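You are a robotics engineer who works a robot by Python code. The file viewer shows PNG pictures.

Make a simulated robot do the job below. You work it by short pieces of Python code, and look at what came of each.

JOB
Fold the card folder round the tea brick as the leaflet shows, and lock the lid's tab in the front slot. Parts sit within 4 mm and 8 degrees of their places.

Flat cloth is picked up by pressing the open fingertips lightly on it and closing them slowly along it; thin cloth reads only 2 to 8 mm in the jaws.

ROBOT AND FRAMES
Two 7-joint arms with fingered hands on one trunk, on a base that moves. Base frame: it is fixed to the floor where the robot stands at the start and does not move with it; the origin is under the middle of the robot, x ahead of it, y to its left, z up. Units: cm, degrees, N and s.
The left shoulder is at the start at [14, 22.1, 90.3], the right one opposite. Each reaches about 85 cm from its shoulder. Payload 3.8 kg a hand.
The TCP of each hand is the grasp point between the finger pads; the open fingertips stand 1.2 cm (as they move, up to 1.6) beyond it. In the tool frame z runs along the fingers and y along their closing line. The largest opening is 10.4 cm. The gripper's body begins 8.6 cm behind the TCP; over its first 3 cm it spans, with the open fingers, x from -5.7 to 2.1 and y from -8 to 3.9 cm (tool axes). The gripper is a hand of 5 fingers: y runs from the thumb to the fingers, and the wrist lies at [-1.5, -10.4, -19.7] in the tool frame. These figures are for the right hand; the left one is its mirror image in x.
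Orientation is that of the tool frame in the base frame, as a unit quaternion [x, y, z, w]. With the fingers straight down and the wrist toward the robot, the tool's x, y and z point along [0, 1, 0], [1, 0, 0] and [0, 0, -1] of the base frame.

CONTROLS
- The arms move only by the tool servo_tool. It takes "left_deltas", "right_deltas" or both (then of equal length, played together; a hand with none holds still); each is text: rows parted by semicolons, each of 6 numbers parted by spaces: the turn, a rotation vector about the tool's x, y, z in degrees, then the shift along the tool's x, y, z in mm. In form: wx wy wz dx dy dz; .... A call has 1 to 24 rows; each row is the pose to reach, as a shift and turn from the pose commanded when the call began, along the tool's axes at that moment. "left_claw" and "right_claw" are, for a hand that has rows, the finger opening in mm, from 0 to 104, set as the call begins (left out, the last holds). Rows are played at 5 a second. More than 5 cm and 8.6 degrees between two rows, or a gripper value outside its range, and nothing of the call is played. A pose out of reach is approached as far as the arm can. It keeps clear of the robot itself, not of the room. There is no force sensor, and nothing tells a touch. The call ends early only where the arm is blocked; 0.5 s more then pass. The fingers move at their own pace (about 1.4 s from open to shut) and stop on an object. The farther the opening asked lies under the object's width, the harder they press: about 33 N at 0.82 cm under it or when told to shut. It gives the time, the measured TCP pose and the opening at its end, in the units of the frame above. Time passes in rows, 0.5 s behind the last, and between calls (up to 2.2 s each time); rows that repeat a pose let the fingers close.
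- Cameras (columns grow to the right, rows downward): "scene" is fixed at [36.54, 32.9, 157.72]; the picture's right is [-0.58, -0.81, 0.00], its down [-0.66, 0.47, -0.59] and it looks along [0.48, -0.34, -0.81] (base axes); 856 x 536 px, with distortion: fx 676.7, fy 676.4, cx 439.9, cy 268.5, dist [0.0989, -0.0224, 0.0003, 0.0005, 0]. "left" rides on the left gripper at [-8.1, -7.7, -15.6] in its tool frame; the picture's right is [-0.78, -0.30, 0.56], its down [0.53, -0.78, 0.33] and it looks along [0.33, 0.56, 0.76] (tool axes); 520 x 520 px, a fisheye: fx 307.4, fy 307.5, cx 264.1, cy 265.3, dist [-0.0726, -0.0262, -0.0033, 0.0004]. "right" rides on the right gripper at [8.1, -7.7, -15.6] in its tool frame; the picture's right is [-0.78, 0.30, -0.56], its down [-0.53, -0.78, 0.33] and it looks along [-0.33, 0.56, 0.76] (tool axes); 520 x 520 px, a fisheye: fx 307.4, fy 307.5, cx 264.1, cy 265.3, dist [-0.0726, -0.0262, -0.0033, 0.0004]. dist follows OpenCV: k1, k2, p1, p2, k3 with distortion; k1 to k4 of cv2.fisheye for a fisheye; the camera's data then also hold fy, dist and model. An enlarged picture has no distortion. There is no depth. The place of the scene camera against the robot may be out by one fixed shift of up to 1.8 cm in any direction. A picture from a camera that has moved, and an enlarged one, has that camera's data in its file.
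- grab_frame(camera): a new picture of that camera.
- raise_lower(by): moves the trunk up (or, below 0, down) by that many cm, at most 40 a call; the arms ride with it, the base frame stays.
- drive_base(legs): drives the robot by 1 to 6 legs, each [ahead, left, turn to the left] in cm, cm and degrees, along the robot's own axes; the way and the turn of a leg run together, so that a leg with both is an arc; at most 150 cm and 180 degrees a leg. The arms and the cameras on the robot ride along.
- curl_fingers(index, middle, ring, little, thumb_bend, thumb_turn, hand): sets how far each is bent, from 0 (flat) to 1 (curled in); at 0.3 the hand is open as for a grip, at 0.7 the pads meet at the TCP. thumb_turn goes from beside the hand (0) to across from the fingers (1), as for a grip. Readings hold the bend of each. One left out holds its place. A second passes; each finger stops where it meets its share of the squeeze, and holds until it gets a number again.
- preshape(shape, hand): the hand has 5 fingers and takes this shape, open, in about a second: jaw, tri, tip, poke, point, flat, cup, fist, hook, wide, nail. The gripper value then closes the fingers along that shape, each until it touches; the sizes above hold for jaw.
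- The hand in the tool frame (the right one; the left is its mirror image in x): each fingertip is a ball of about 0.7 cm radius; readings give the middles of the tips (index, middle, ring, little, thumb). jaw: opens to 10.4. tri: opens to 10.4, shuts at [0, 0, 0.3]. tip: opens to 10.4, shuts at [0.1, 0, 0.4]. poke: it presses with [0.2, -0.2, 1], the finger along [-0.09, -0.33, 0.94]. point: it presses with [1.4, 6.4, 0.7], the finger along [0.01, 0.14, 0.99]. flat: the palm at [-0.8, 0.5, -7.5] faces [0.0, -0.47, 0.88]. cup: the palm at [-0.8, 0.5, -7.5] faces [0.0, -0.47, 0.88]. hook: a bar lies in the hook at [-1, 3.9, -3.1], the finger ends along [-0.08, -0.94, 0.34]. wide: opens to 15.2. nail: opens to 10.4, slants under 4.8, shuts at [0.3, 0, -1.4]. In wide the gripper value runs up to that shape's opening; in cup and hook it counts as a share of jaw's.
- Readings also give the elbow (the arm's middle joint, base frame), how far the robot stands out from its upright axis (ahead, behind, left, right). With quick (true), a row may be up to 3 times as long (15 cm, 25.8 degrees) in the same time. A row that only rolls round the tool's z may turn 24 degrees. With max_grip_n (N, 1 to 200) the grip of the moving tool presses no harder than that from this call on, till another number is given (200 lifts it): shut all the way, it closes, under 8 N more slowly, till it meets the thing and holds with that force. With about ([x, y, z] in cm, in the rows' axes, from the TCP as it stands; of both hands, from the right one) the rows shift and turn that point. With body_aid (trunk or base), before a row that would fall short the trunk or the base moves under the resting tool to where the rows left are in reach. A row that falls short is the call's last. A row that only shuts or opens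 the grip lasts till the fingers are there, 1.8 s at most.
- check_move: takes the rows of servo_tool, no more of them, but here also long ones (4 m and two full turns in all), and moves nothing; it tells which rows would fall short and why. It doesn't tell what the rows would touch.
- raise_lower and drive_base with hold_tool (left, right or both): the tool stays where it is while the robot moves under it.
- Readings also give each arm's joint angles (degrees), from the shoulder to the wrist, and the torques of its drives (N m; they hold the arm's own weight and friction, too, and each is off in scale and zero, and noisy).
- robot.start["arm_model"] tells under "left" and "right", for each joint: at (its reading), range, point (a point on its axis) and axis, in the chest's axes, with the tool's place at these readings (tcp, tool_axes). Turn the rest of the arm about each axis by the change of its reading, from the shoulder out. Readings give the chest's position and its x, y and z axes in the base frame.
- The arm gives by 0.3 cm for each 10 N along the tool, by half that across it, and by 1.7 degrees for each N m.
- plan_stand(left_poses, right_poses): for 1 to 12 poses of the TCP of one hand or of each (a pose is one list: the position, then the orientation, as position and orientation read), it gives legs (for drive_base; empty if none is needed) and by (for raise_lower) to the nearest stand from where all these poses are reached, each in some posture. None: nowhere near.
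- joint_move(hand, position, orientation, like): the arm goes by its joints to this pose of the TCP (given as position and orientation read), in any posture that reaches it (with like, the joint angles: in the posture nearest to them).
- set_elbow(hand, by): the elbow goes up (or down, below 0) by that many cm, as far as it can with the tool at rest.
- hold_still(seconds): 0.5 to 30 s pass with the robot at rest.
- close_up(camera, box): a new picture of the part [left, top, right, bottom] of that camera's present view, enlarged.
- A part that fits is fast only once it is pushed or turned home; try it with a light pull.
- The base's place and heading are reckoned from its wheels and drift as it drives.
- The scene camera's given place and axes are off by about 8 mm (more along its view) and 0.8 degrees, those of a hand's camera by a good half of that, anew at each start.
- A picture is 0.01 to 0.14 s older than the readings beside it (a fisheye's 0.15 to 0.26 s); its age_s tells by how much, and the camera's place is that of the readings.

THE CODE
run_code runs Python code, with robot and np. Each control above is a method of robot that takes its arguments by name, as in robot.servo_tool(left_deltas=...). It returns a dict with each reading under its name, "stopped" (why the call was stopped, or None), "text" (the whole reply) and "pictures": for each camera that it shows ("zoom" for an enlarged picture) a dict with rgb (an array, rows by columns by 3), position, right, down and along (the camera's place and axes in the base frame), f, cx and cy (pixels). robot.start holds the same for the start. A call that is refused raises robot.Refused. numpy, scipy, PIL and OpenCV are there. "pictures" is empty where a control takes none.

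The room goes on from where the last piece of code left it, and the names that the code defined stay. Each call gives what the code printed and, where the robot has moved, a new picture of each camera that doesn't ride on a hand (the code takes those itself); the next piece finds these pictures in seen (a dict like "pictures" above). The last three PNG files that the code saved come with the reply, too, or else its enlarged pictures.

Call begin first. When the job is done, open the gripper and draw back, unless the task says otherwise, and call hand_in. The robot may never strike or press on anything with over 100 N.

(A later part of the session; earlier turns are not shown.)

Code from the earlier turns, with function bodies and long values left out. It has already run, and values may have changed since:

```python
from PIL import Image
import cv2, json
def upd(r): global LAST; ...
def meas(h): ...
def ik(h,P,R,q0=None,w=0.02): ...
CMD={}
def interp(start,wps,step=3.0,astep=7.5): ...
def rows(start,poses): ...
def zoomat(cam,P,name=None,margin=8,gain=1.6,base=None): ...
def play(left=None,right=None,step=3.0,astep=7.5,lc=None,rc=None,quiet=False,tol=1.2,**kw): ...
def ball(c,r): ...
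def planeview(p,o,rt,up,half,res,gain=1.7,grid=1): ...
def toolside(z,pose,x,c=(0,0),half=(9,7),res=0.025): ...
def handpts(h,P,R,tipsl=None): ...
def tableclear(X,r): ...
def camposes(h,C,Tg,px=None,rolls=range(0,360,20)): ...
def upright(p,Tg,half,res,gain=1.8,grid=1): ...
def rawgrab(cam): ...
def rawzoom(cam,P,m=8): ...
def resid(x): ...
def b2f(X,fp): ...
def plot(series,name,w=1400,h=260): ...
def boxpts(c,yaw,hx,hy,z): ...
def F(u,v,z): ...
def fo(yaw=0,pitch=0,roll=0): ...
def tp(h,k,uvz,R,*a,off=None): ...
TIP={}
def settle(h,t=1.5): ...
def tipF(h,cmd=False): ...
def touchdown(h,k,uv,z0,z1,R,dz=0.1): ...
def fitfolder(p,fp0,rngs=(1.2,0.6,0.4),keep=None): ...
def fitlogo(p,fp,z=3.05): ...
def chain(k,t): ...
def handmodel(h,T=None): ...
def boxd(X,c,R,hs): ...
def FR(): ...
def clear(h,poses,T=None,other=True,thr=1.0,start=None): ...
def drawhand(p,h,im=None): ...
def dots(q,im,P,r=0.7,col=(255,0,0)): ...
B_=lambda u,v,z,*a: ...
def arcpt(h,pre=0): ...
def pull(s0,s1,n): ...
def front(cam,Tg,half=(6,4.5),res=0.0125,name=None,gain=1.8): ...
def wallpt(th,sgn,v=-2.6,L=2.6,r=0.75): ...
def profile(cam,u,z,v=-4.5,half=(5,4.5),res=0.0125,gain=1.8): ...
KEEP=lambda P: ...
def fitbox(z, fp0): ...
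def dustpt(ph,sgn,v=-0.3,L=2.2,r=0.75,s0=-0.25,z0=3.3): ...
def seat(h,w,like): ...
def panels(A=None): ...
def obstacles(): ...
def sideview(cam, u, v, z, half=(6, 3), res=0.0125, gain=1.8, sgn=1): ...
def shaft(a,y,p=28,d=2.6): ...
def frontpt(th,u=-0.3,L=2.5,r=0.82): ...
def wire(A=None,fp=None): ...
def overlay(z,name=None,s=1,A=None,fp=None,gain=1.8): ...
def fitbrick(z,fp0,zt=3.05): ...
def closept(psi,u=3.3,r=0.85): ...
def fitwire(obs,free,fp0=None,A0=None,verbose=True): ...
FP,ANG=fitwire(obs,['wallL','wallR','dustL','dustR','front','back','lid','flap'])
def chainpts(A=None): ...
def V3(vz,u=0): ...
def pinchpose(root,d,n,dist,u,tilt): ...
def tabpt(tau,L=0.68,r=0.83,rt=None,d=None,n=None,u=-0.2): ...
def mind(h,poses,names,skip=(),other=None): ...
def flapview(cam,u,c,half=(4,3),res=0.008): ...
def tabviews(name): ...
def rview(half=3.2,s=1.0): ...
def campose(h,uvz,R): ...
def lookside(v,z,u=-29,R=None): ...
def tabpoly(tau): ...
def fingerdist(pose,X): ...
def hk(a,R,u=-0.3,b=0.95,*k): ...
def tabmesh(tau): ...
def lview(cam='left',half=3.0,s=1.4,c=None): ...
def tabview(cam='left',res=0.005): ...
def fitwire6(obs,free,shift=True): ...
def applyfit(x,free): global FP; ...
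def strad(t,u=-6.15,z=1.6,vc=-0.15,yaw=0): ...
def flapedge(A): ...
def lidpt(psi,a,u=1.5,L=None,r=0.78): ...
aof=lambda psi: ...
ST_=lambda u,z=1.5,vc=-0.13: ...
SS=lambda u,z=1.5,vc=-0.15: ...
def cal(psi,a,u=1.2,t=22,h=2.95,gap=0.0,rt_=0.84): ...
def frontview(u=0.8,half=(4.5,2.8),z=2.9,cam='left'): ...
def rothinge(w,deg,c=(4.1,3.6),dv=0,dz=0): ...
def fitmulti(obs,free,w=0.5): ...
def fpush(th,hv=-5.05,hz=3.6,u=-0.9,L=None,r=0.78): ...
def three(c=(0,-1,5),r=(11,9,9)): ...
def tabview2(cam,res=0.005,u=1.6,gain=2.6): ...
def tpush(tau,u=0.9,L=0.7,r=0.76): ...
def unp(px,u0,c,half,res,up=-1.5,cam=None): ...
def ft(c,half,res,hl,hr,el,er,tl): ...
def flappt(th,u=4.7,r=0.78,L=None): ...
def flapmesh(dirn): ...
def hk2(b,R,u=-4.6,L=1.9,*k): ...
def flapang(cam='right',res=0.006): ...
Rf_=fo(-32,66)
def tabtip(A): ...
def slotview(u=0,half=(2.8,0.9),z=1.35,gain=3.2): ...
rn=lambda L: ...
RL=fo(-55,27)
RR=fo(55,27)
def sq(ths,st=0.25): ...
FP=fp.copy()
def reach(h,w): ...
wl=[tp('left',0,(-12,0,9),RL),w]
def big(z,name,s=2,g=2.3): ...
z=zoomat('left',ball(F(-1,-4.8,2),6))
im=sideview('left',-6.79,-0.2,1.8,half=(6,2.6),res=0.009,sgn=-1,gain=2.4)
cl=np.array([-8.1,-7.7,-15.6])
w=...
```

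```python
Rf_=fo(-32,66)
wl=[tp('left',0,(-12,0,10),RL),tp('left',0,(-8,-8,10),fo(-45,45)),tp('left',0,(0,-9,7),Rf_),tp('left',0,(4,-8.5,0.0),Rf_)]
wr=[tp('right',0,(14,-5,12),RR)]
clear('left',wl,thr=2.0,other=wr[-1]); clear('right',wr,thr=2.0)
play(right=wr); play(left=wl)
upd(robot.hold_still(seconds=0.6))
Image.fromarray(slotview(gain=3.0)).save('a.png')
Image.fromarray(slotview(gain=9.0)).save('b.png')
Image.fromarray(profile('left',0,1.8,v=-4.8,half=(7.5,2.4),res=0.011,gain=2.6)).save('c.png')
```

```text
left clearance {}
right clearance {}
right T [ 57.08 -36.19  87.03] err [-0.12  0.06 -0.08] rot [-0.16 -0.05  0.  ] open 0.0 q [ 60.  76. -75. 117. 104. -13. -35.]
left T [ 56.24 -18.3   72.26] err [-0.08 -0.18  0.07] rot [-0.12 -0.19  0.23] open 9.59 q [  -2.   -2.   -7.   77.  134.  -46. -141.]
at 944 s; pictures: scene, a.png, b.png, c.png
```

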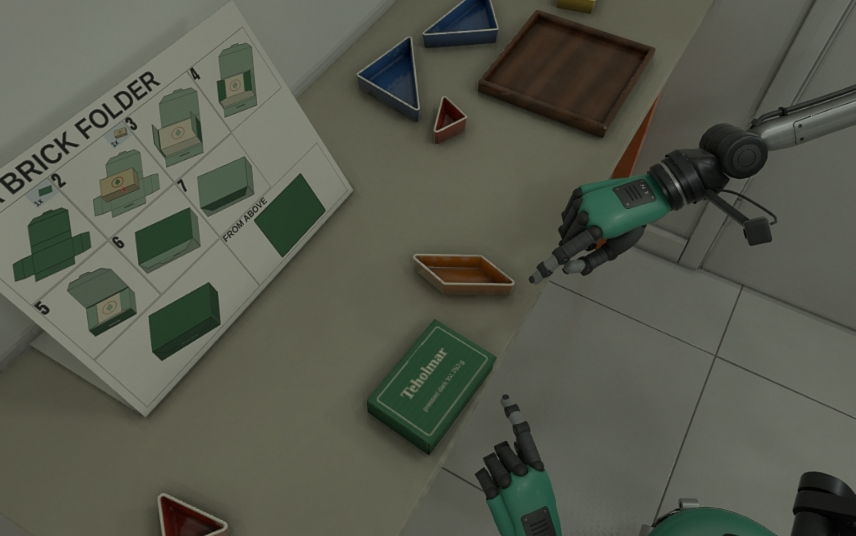

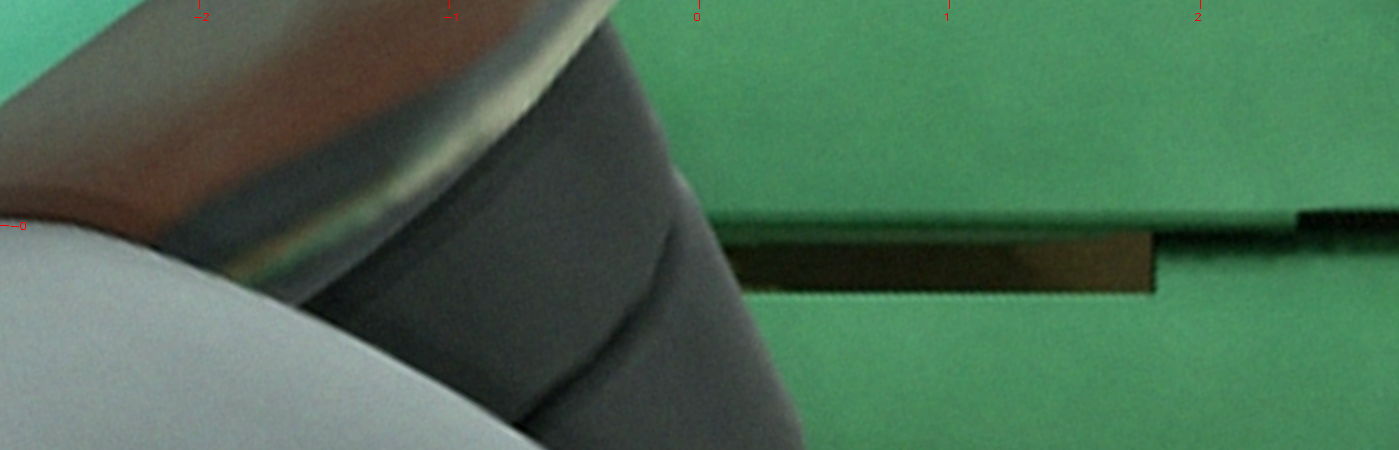

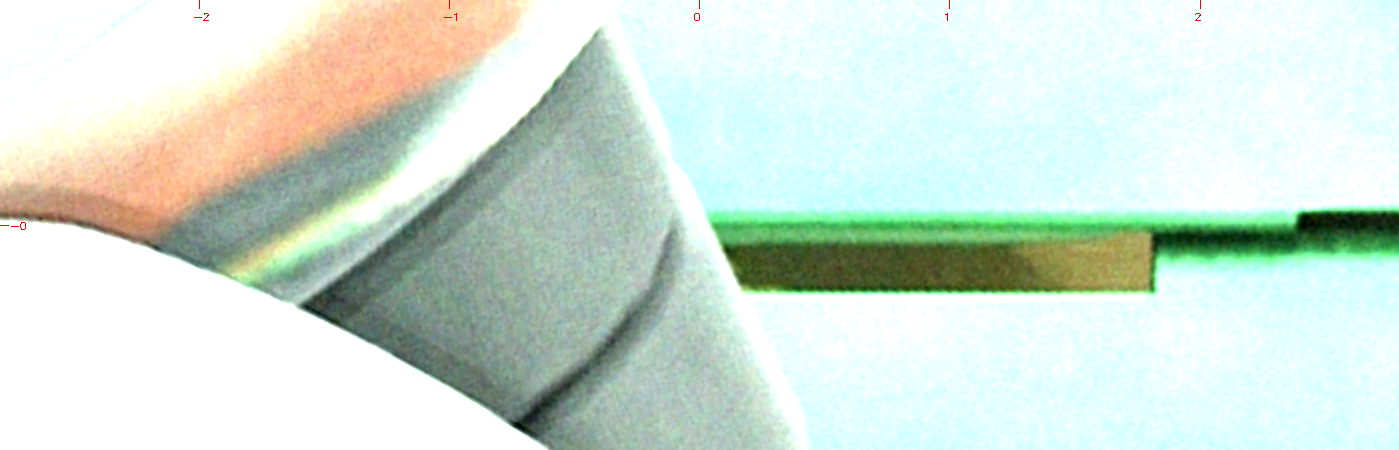

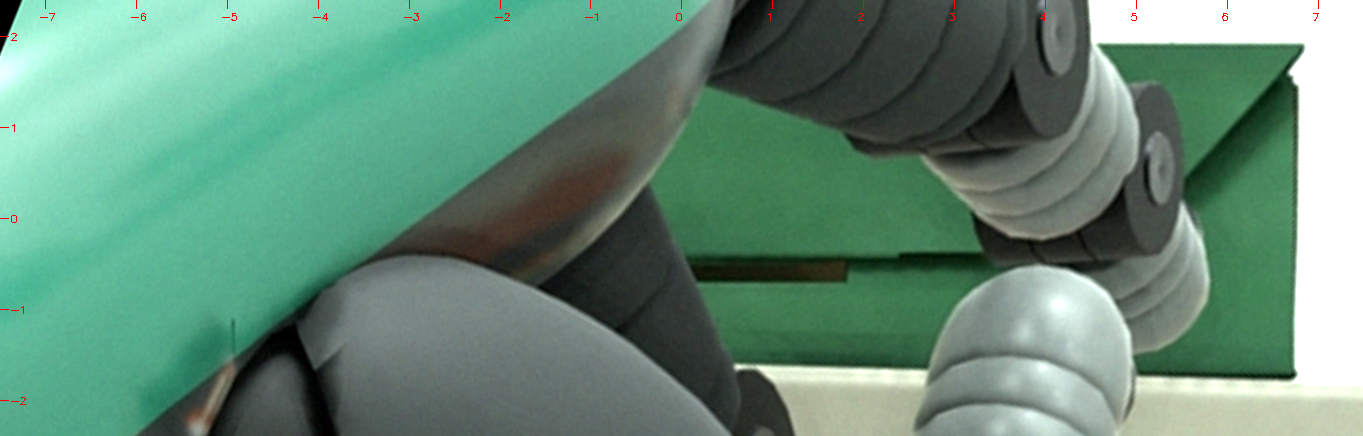

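```python
def camF(h='left'):
    P,R=meas(h); return b2f(P+R@(cl*[1 if h=='left' else -1,1,1]),FP)[0]
print(camF())
SV=[]
for i,tip in enumerate(((-1.5,-8.7,0.0),(-1.5,-8.7,-6.0))):
    wl=[tp('left',0,tip,Rf_)]; clear('left',wl,thr=2.0); play(left=wl); upd(robot.hold_still(seconds=0.6))
    im=slotview(gain=5.0); Image.fromarray(im).save('ab'[i]+'.png'); SV.append((camF(),im)); print(camF())
```

```text
[ -0.57 -28.95  -6.35]
left clearance {}
left T [ 56.6  -12.73  72.23] err [-0.08 -0.11  0.04] rot [-0.08 -0.08  0.13] open 9.59 q [  -2.    4.   -5.   78.  137.  -48. -137.]
[ -6.16 -29.13  -6.41]
left clearance {}
left T [ 56.7  -12.71  66.02] err [ 0.02 -0.08 -0.17] rot [-0.12 -0.19  0.23] open 9.59 q [   6.    0.   -1.   57.  138.  -60. -146.]
[ -6.16 -29.09 -12.61]
at 947 s; pictures: scene, a.png, b.png
```

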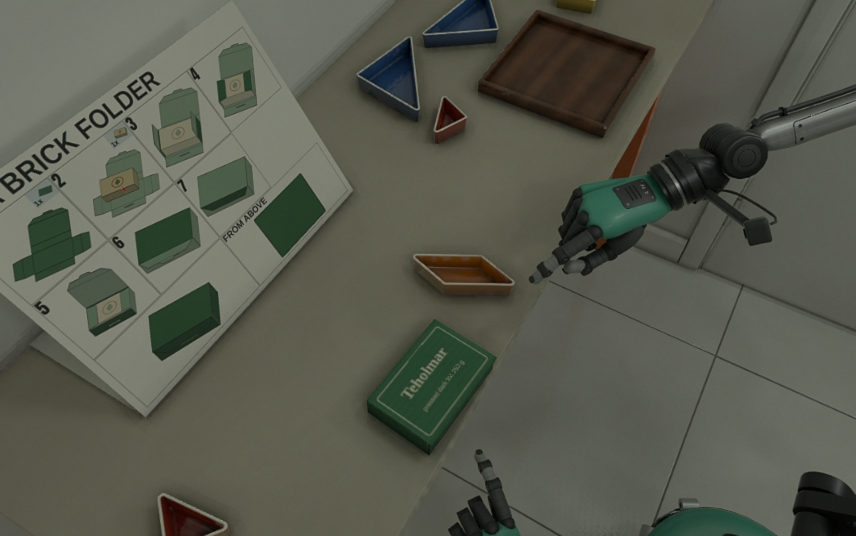

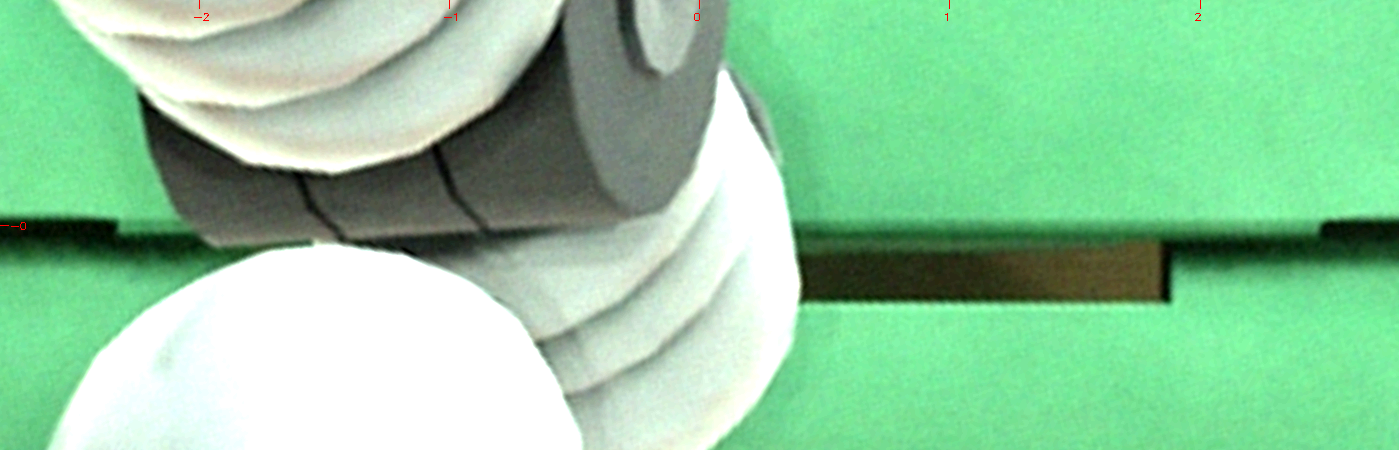

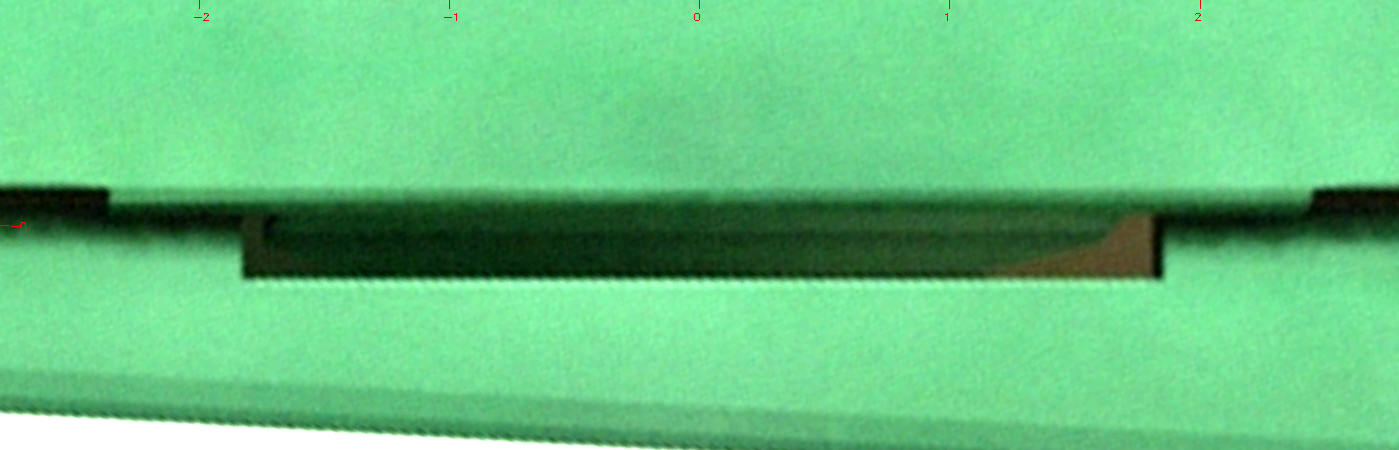

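```python
def slot2(name,gain=5.0):
    im=profile('left',0,1.3,v=-4.8,half=(2.6,0.5),res=0.004,gain=gain); im=cv2.resize(im,None,fx=1,fy=3,interpolation=cv2.INTER_CUBIC)
    Image.fromarray(im).save(name); c=camF(); print(c.round(2),'tanb',round((1.3-c[2])/(-4.8-c[1]),3)); return im
slot2('a.png')
for i,tip in enumerate(((-4.5,-8.7,-3.0),(-4.5,-8.7,0.0))):
    wl=[tp('left',0,tip,Rf_)]; clear('left',wl,thr=2.0); play(left=wl); upd(robot.hold_still(seconds=0.6))
    slot2('bc'[i]+'.png')
```

```text
[ -6.16 -29.09 -12.61] tanb 0.573
left clearance {('table', 'i3T'): 1.77}
left T [56.91 -9.78 68.96] err [-0.09 -0.14 -0.23] rot [0.13 0.13 0.17] open 9.59 q [   2.    5.   -2.   68.  139.  -55. -139.]
[ -9.04 -29.15  -9.59] tanb 0.447
left clearance {('table', 'i3T'): 1.77}
left T [56.9  -9.65 72.12] err [-0.09 -0.   -0.07] rot [0.13 0.13 0.17] open 9.59 q [  -2.    6.   -2.   77.  137.  -51. -134.]
[ -9.3  -29.16  -6.44] tanb 0.318
at 949 s; pictures: scene, a.png, b.png, c.png
```

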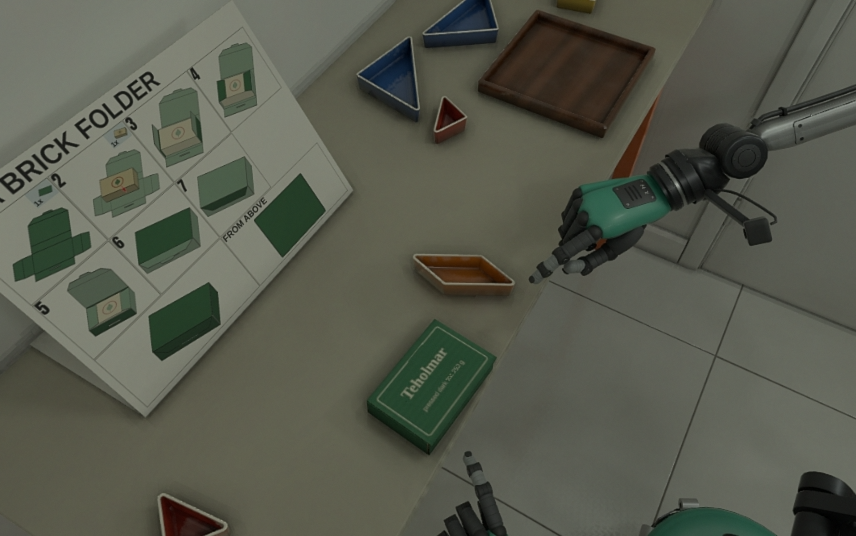

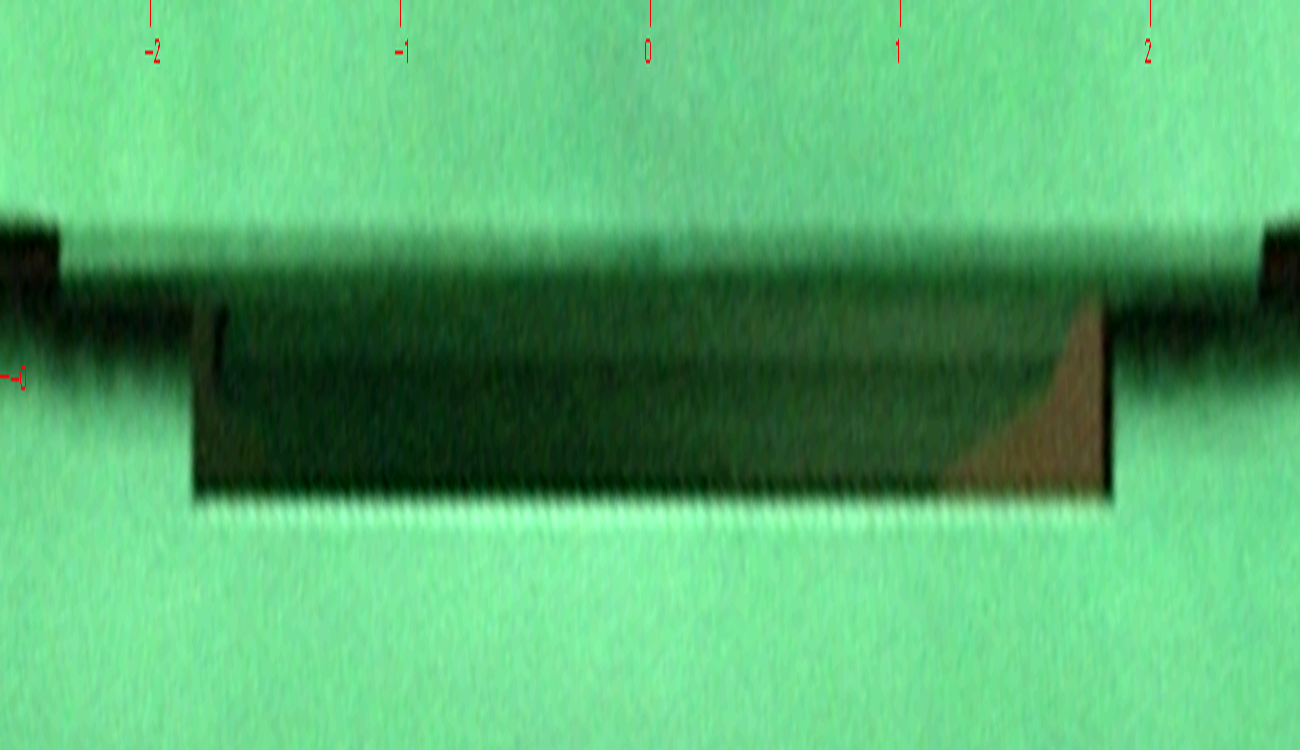

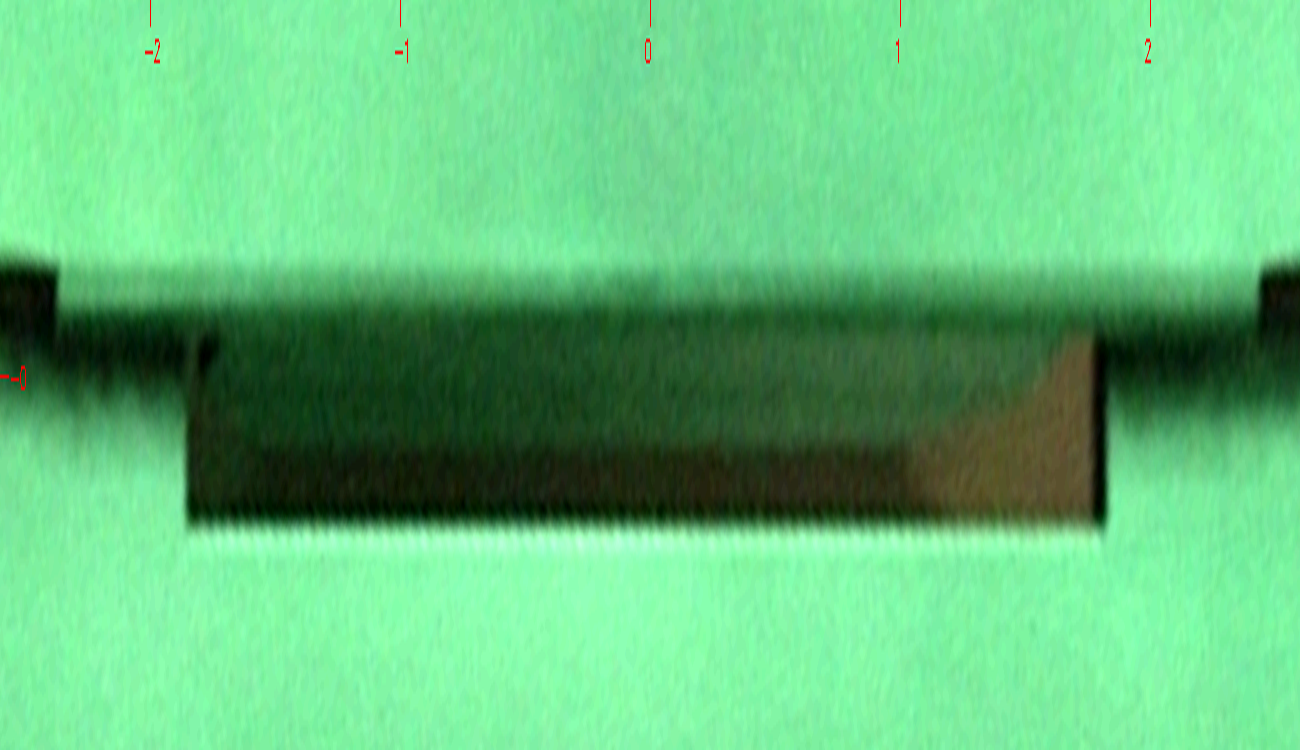

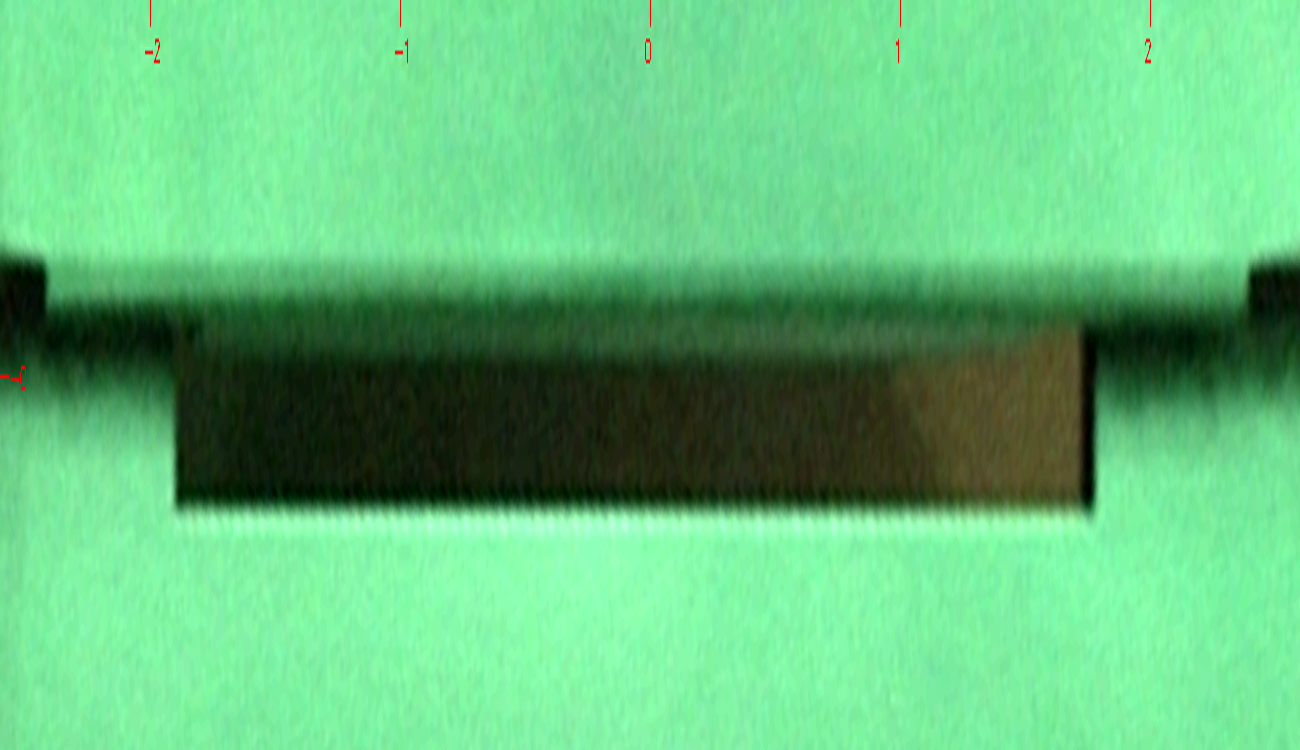

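```python
for R_ in (Rf_,fo(-32,55),fo(-25,45)):
    wl=[tp('left',0,(-2,-8.7,2.9),R_),tp('left',0,(0,-6.6,2.9),R_),tp('left',0,(0,-5.85,2.9),R_),tp('left',0,(0,-4.8,3.4),R_)]
    clear('left',wl,thr=1.5)
    w=wl[-1]; print(b2f(w[0]+w[1]@cl,FP).round(1), reach('left',wl))
```

```text
left clearance {('flap', 'i3T'): -0.58, ('front', 'i3'): -0.4, ('front', 'i3T'): -0.72, ('lid', 'i3'): -0.7, ('lid', 'i3T'): -0.5, ('flap', 'i3'): -0.7, ('tab', 'i3T'): 0.91, ('table', 'r1'): 0.79, ('table', 'l1'): 1.18, ('brick', 'i3T'): 0.29, ('lid', 'i2'): 0.26, ('flap', 'i2'): 0.23, ('tab', 'i3'): 1.24, ('table', 'm1'): 1.14, ('table', 'r2'): 0.73, ('table', 'l2'): 0.81, ('brick', 'i3'): 0.66, ('front', 'i2'): 0.67, ('table', 'm2'): 1.2, ('table', 'l3'): 1.43, ('flap', 'r1'): 1.38}
[[ -4.8 -25.2  -3. ]] True
left clearance {('flap', 'i3T'): -0.57, ('front', 'i3'): -0.39, ('front', 'i3T'): -0.75, ('lid', 'i3'): -0.74, ('lid', 'i3T'): -0.47, ('flap', 'i3'): -0.67, ('tab', 'i3T'): 0.89, ('brick', 'i3T'): 0.29, ('front', 'i2'): 0.71, ('lid', 'i2'): 0.29, ('flap', 'i2'): 0.3, ('tab', 'i3'): 1.26, ('brick', 'i3'): 0.65}
[[ -5.3 -25.9   0.9]] True
left clearance {('flap', 'i3T'): -0.57, ('front', 'i3'): -0.39, ('front', 'i3T'): -0.75, ('lid', 'i3'): -0.75, ('lid', 'i3T'): -0.44, ('flap', 'i3'): -0.64, ('tab', 'i3T'): 0.87, ('brick', 'i3T'): 0.28, ('front', 'i2'): 0.79, ('lid', 'i2'): 0.37, ('flap', 'i2'): 0.4, ('tab', 'i3'): 1.28, ('brick', 'i3'): 0.64}
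[[ -2.7 -26.5   4.5]] True
at 949 s; pictures: scene
```

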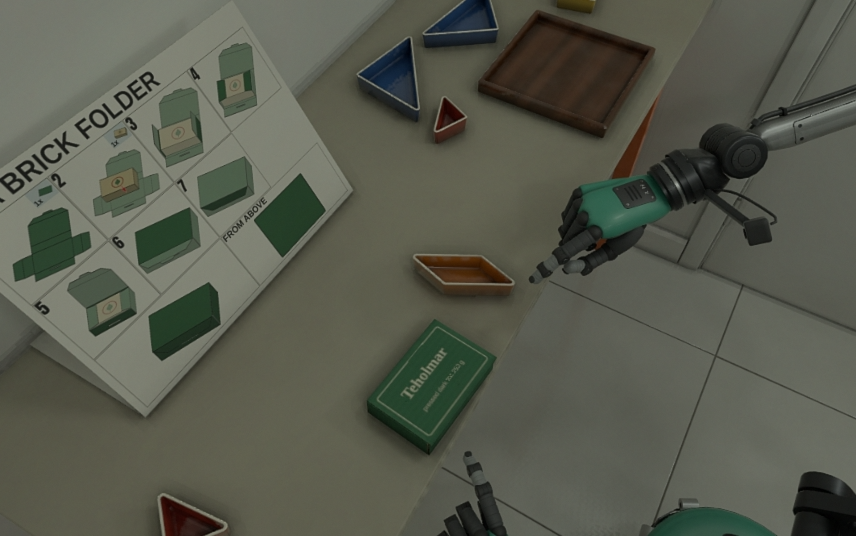

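```python
wl=[tp('left',0,(-2,-8.7,2.9),Rf_),tp('left',0,(0,-6.5,2.9),Rf_,1.0)]
play(left=wl); print(tipF('left')[0])
wl=[tp('left',0,(0,-5.85,2.9),Rf_,0.25),tp('left',0,(0,-5.2,3.42),Rf_,0.12)]
play(left=wl); print(tipF('left')[0])
slot2('a.png')
Image.fromarray(profile('left',0,1.8,v=-4.3,half=(7.5,2.6),res=0.011,gain=2.6)).save('b.png')
z=zoomat('right',ball(F(1,-2,2),8)); big(z,'c.png',2,2.0)
```

```text
left T [ 58.71 -14.34  74.97] err [-0.01  0.   -0.12] rot [0.09 0.03 0.28] open 9.59 q [  -0.    4.   -7.   82.  135.  -43. -133.]
[ 0.11 -6.36  2.73]
left T [ 60.06 -14.5   75.49] err [ 0.04 -0.02 -0.12] rot [ 0.02 -0.09  0.29] open 9.59 q [   2.    4.   -7.   81.  134.  -42. -132.]
[ 0.11 -5.02  3.25]
[ -4.71 -25.54  -3.13] tanb 0.213
at 953 s; pictures: scene, a.png, b.png, c.png
```

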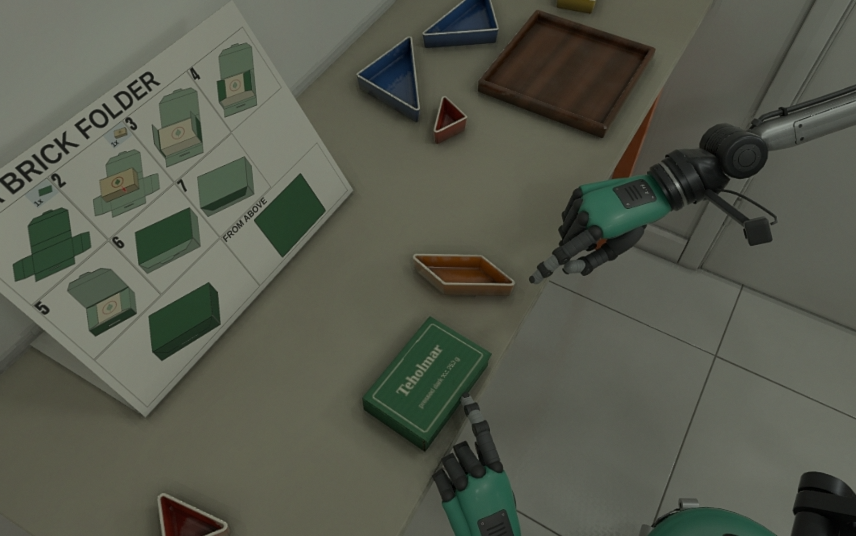

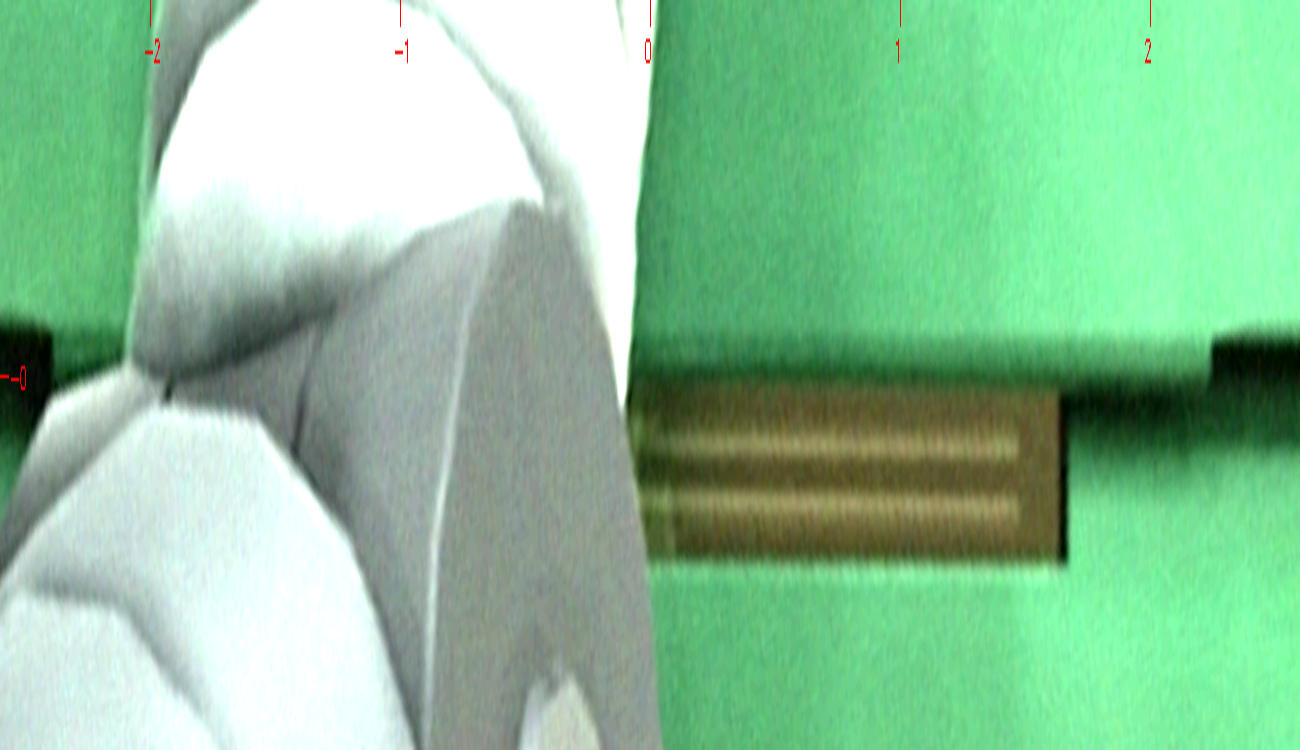

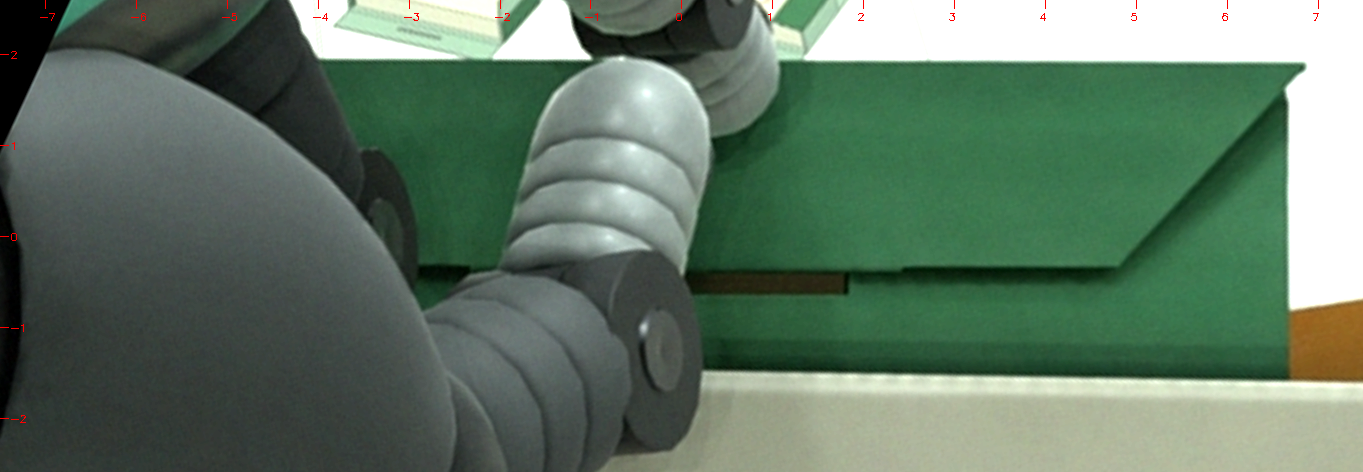

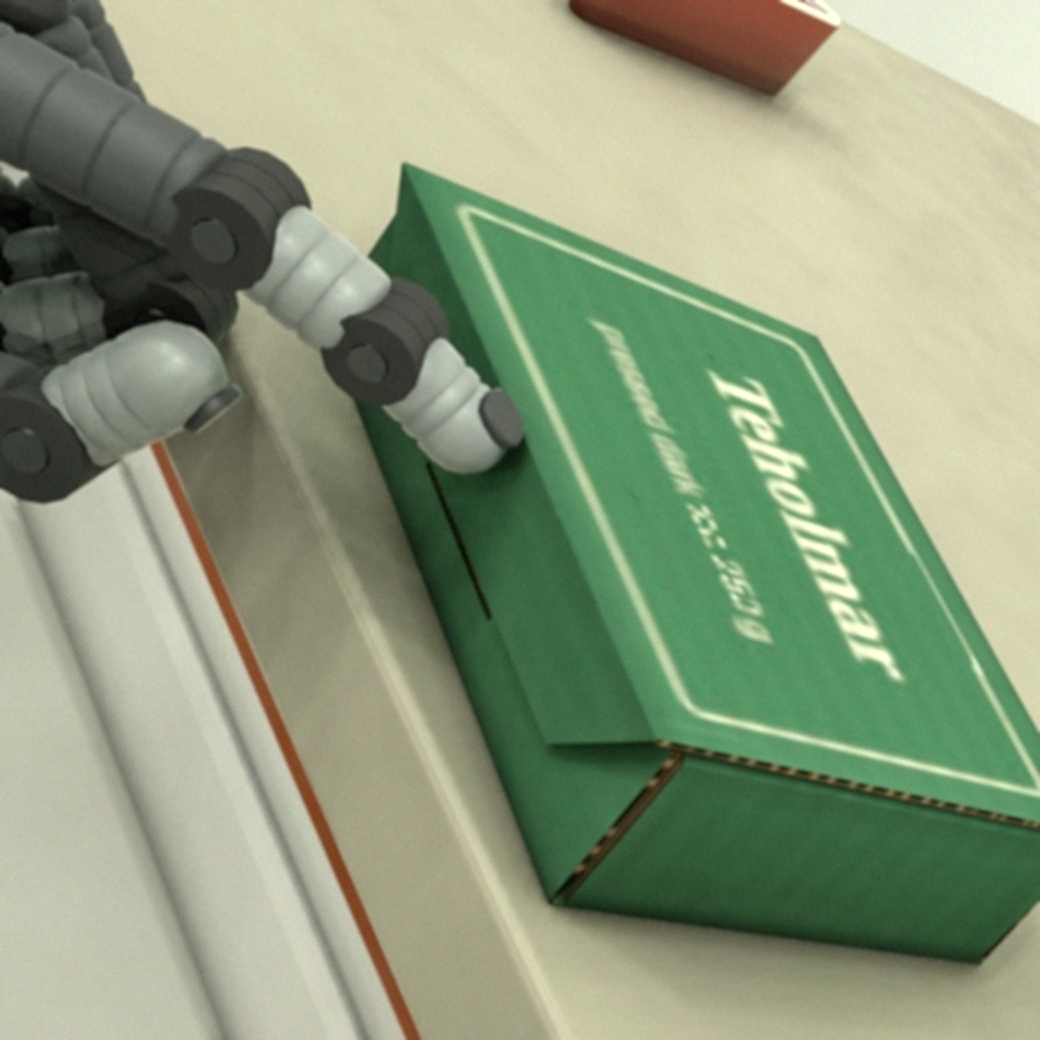

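```python
play(left=[tp('left',0,(0,-6.2,3.42),Rf_,0.4),tp('left',0,(-2,-8.7,3.0),Rf_),tp('left',0,(-4.5,-8.7,-2.0),Rf_)])
upd(robot.hold_still(seconds=0.6))
zs,zl,zr=three((0,0,2),(11,9,9))
```

```text
left T [57.1  -9.76 70.1 ] err [ 0.11 -0.11 -0.09] rot [-0.12 -0.19  0.23] open 9.59 q [   1.    5.   -2.   70.  138.  -54. -138.]
at 955 s; pictures: scene, a.png, b.png, c.png
```

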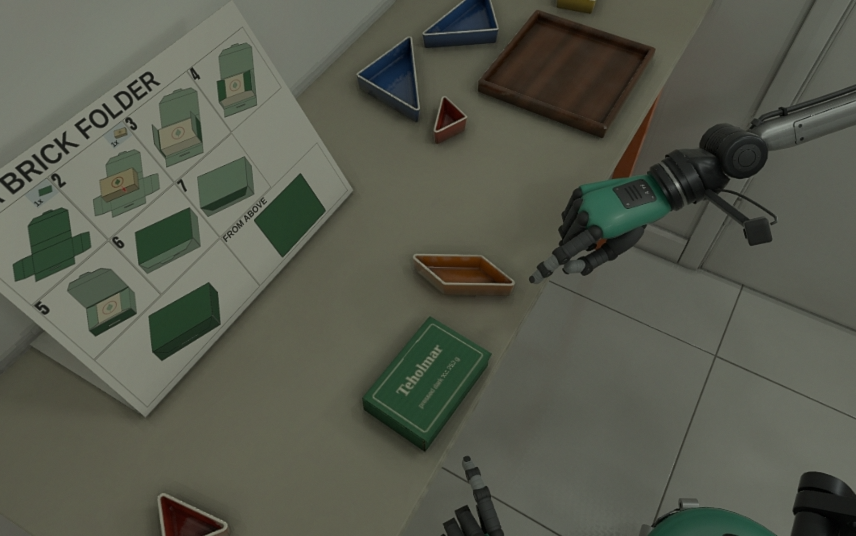

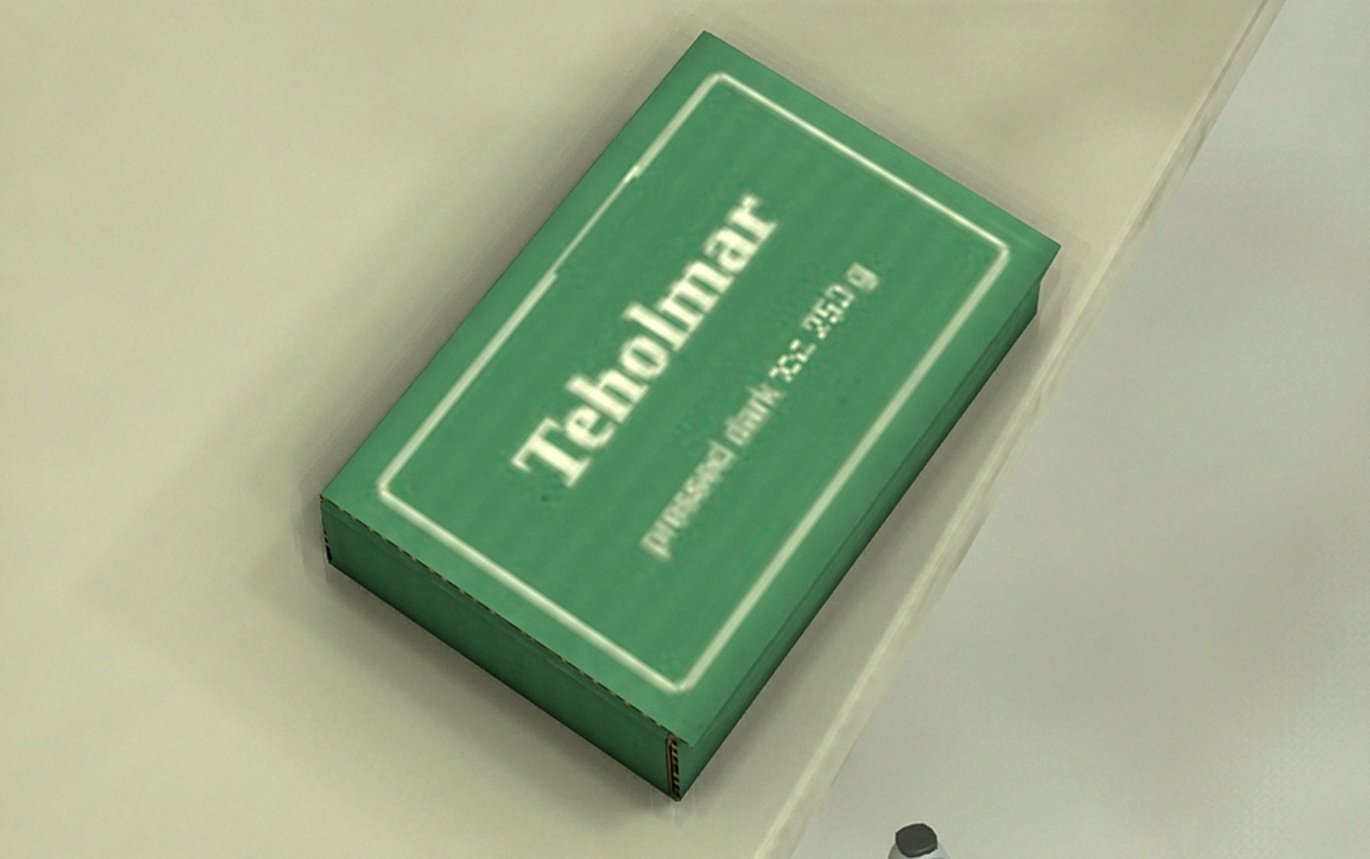

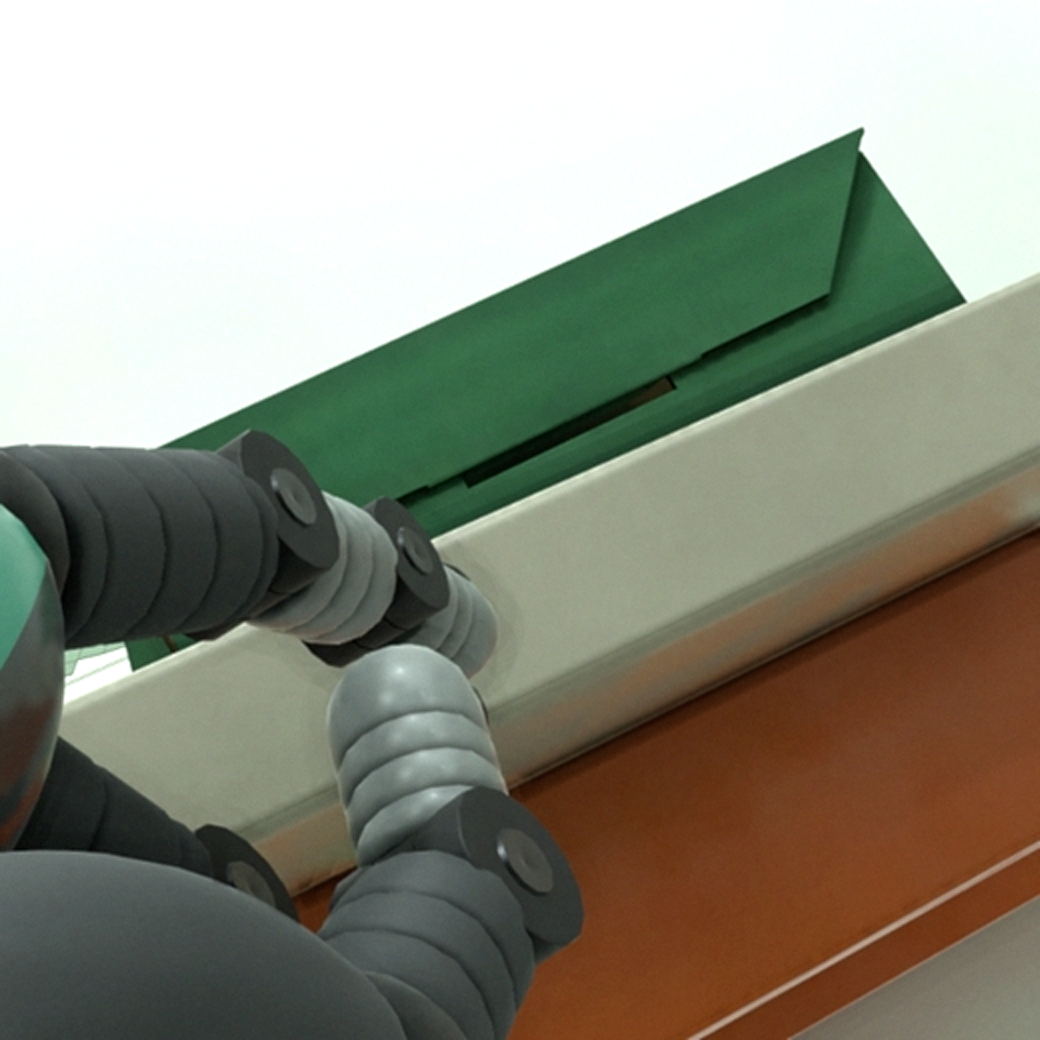

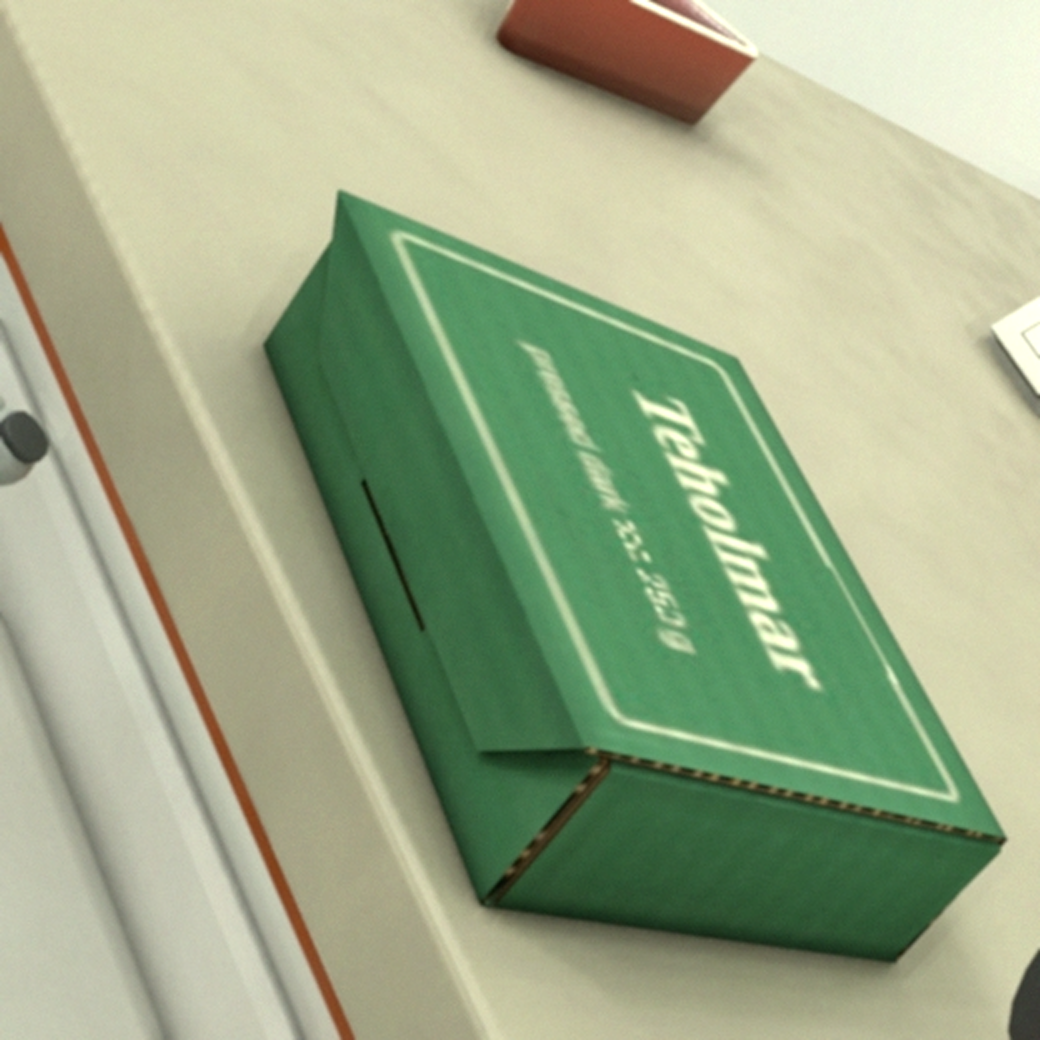

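```python
Ls=[(('lid',0),(321,495)),(('lid',1),(692,745)),(('lid',2),(1061,246)),(('lid',3),(706,31)),(('front',0),(680,801)),(('wL',3),(332,563)),(('wL',1),(668,738))]
Ll=[(('lid',2),(863,128)),(('flap',2),(830,295))]
Lr=[(('lid',1),(340,191)),(('lid',2),(588,749)),(('flap',2),(479,751)),(('front',0),(265,345)),(('front',3),(484,903)),(('front',2),(603,763)),(('lid',0),(739,358)),(('lid',3),(1006,839)),(('wR',3),(895,960))]
fp,A=fitmulti([(zs,1.6,Ls),(zl,2,Ll),(zr,2,Lr)],['wallL','front','back','lid','flap'])
FP=fp.copy(); Rf_=CMD['left'][1]
slot2('a.png')
Image.fromarray(sideview('right',6.79,-0.2,1.8,half=(6,2.6),res=0.009,sgn=1,gain=2.4)).save('b.png')
```

```text
dF [0.05 0.7 ] dyaw 0.5 {'wallL': 89.4, 'front': 90.8, 'back': 93.1, 'lid': 86.9, 'flap': 94.8} cams [ 0.09 -0.01  0.    0.01  0.01  0.01 -0.1   0.   -0.16] res [0.03 0.04 0.02 0.02 0.06 0.09 0.05 0.02 0.02 0.01 0.01 0.02 0.03 0.03 0.   0.04 0.04 0.08]
[ -9.47 -29.6   -8.46] tanb 0.393
at 955 s; pictures: a.png, b.png
```

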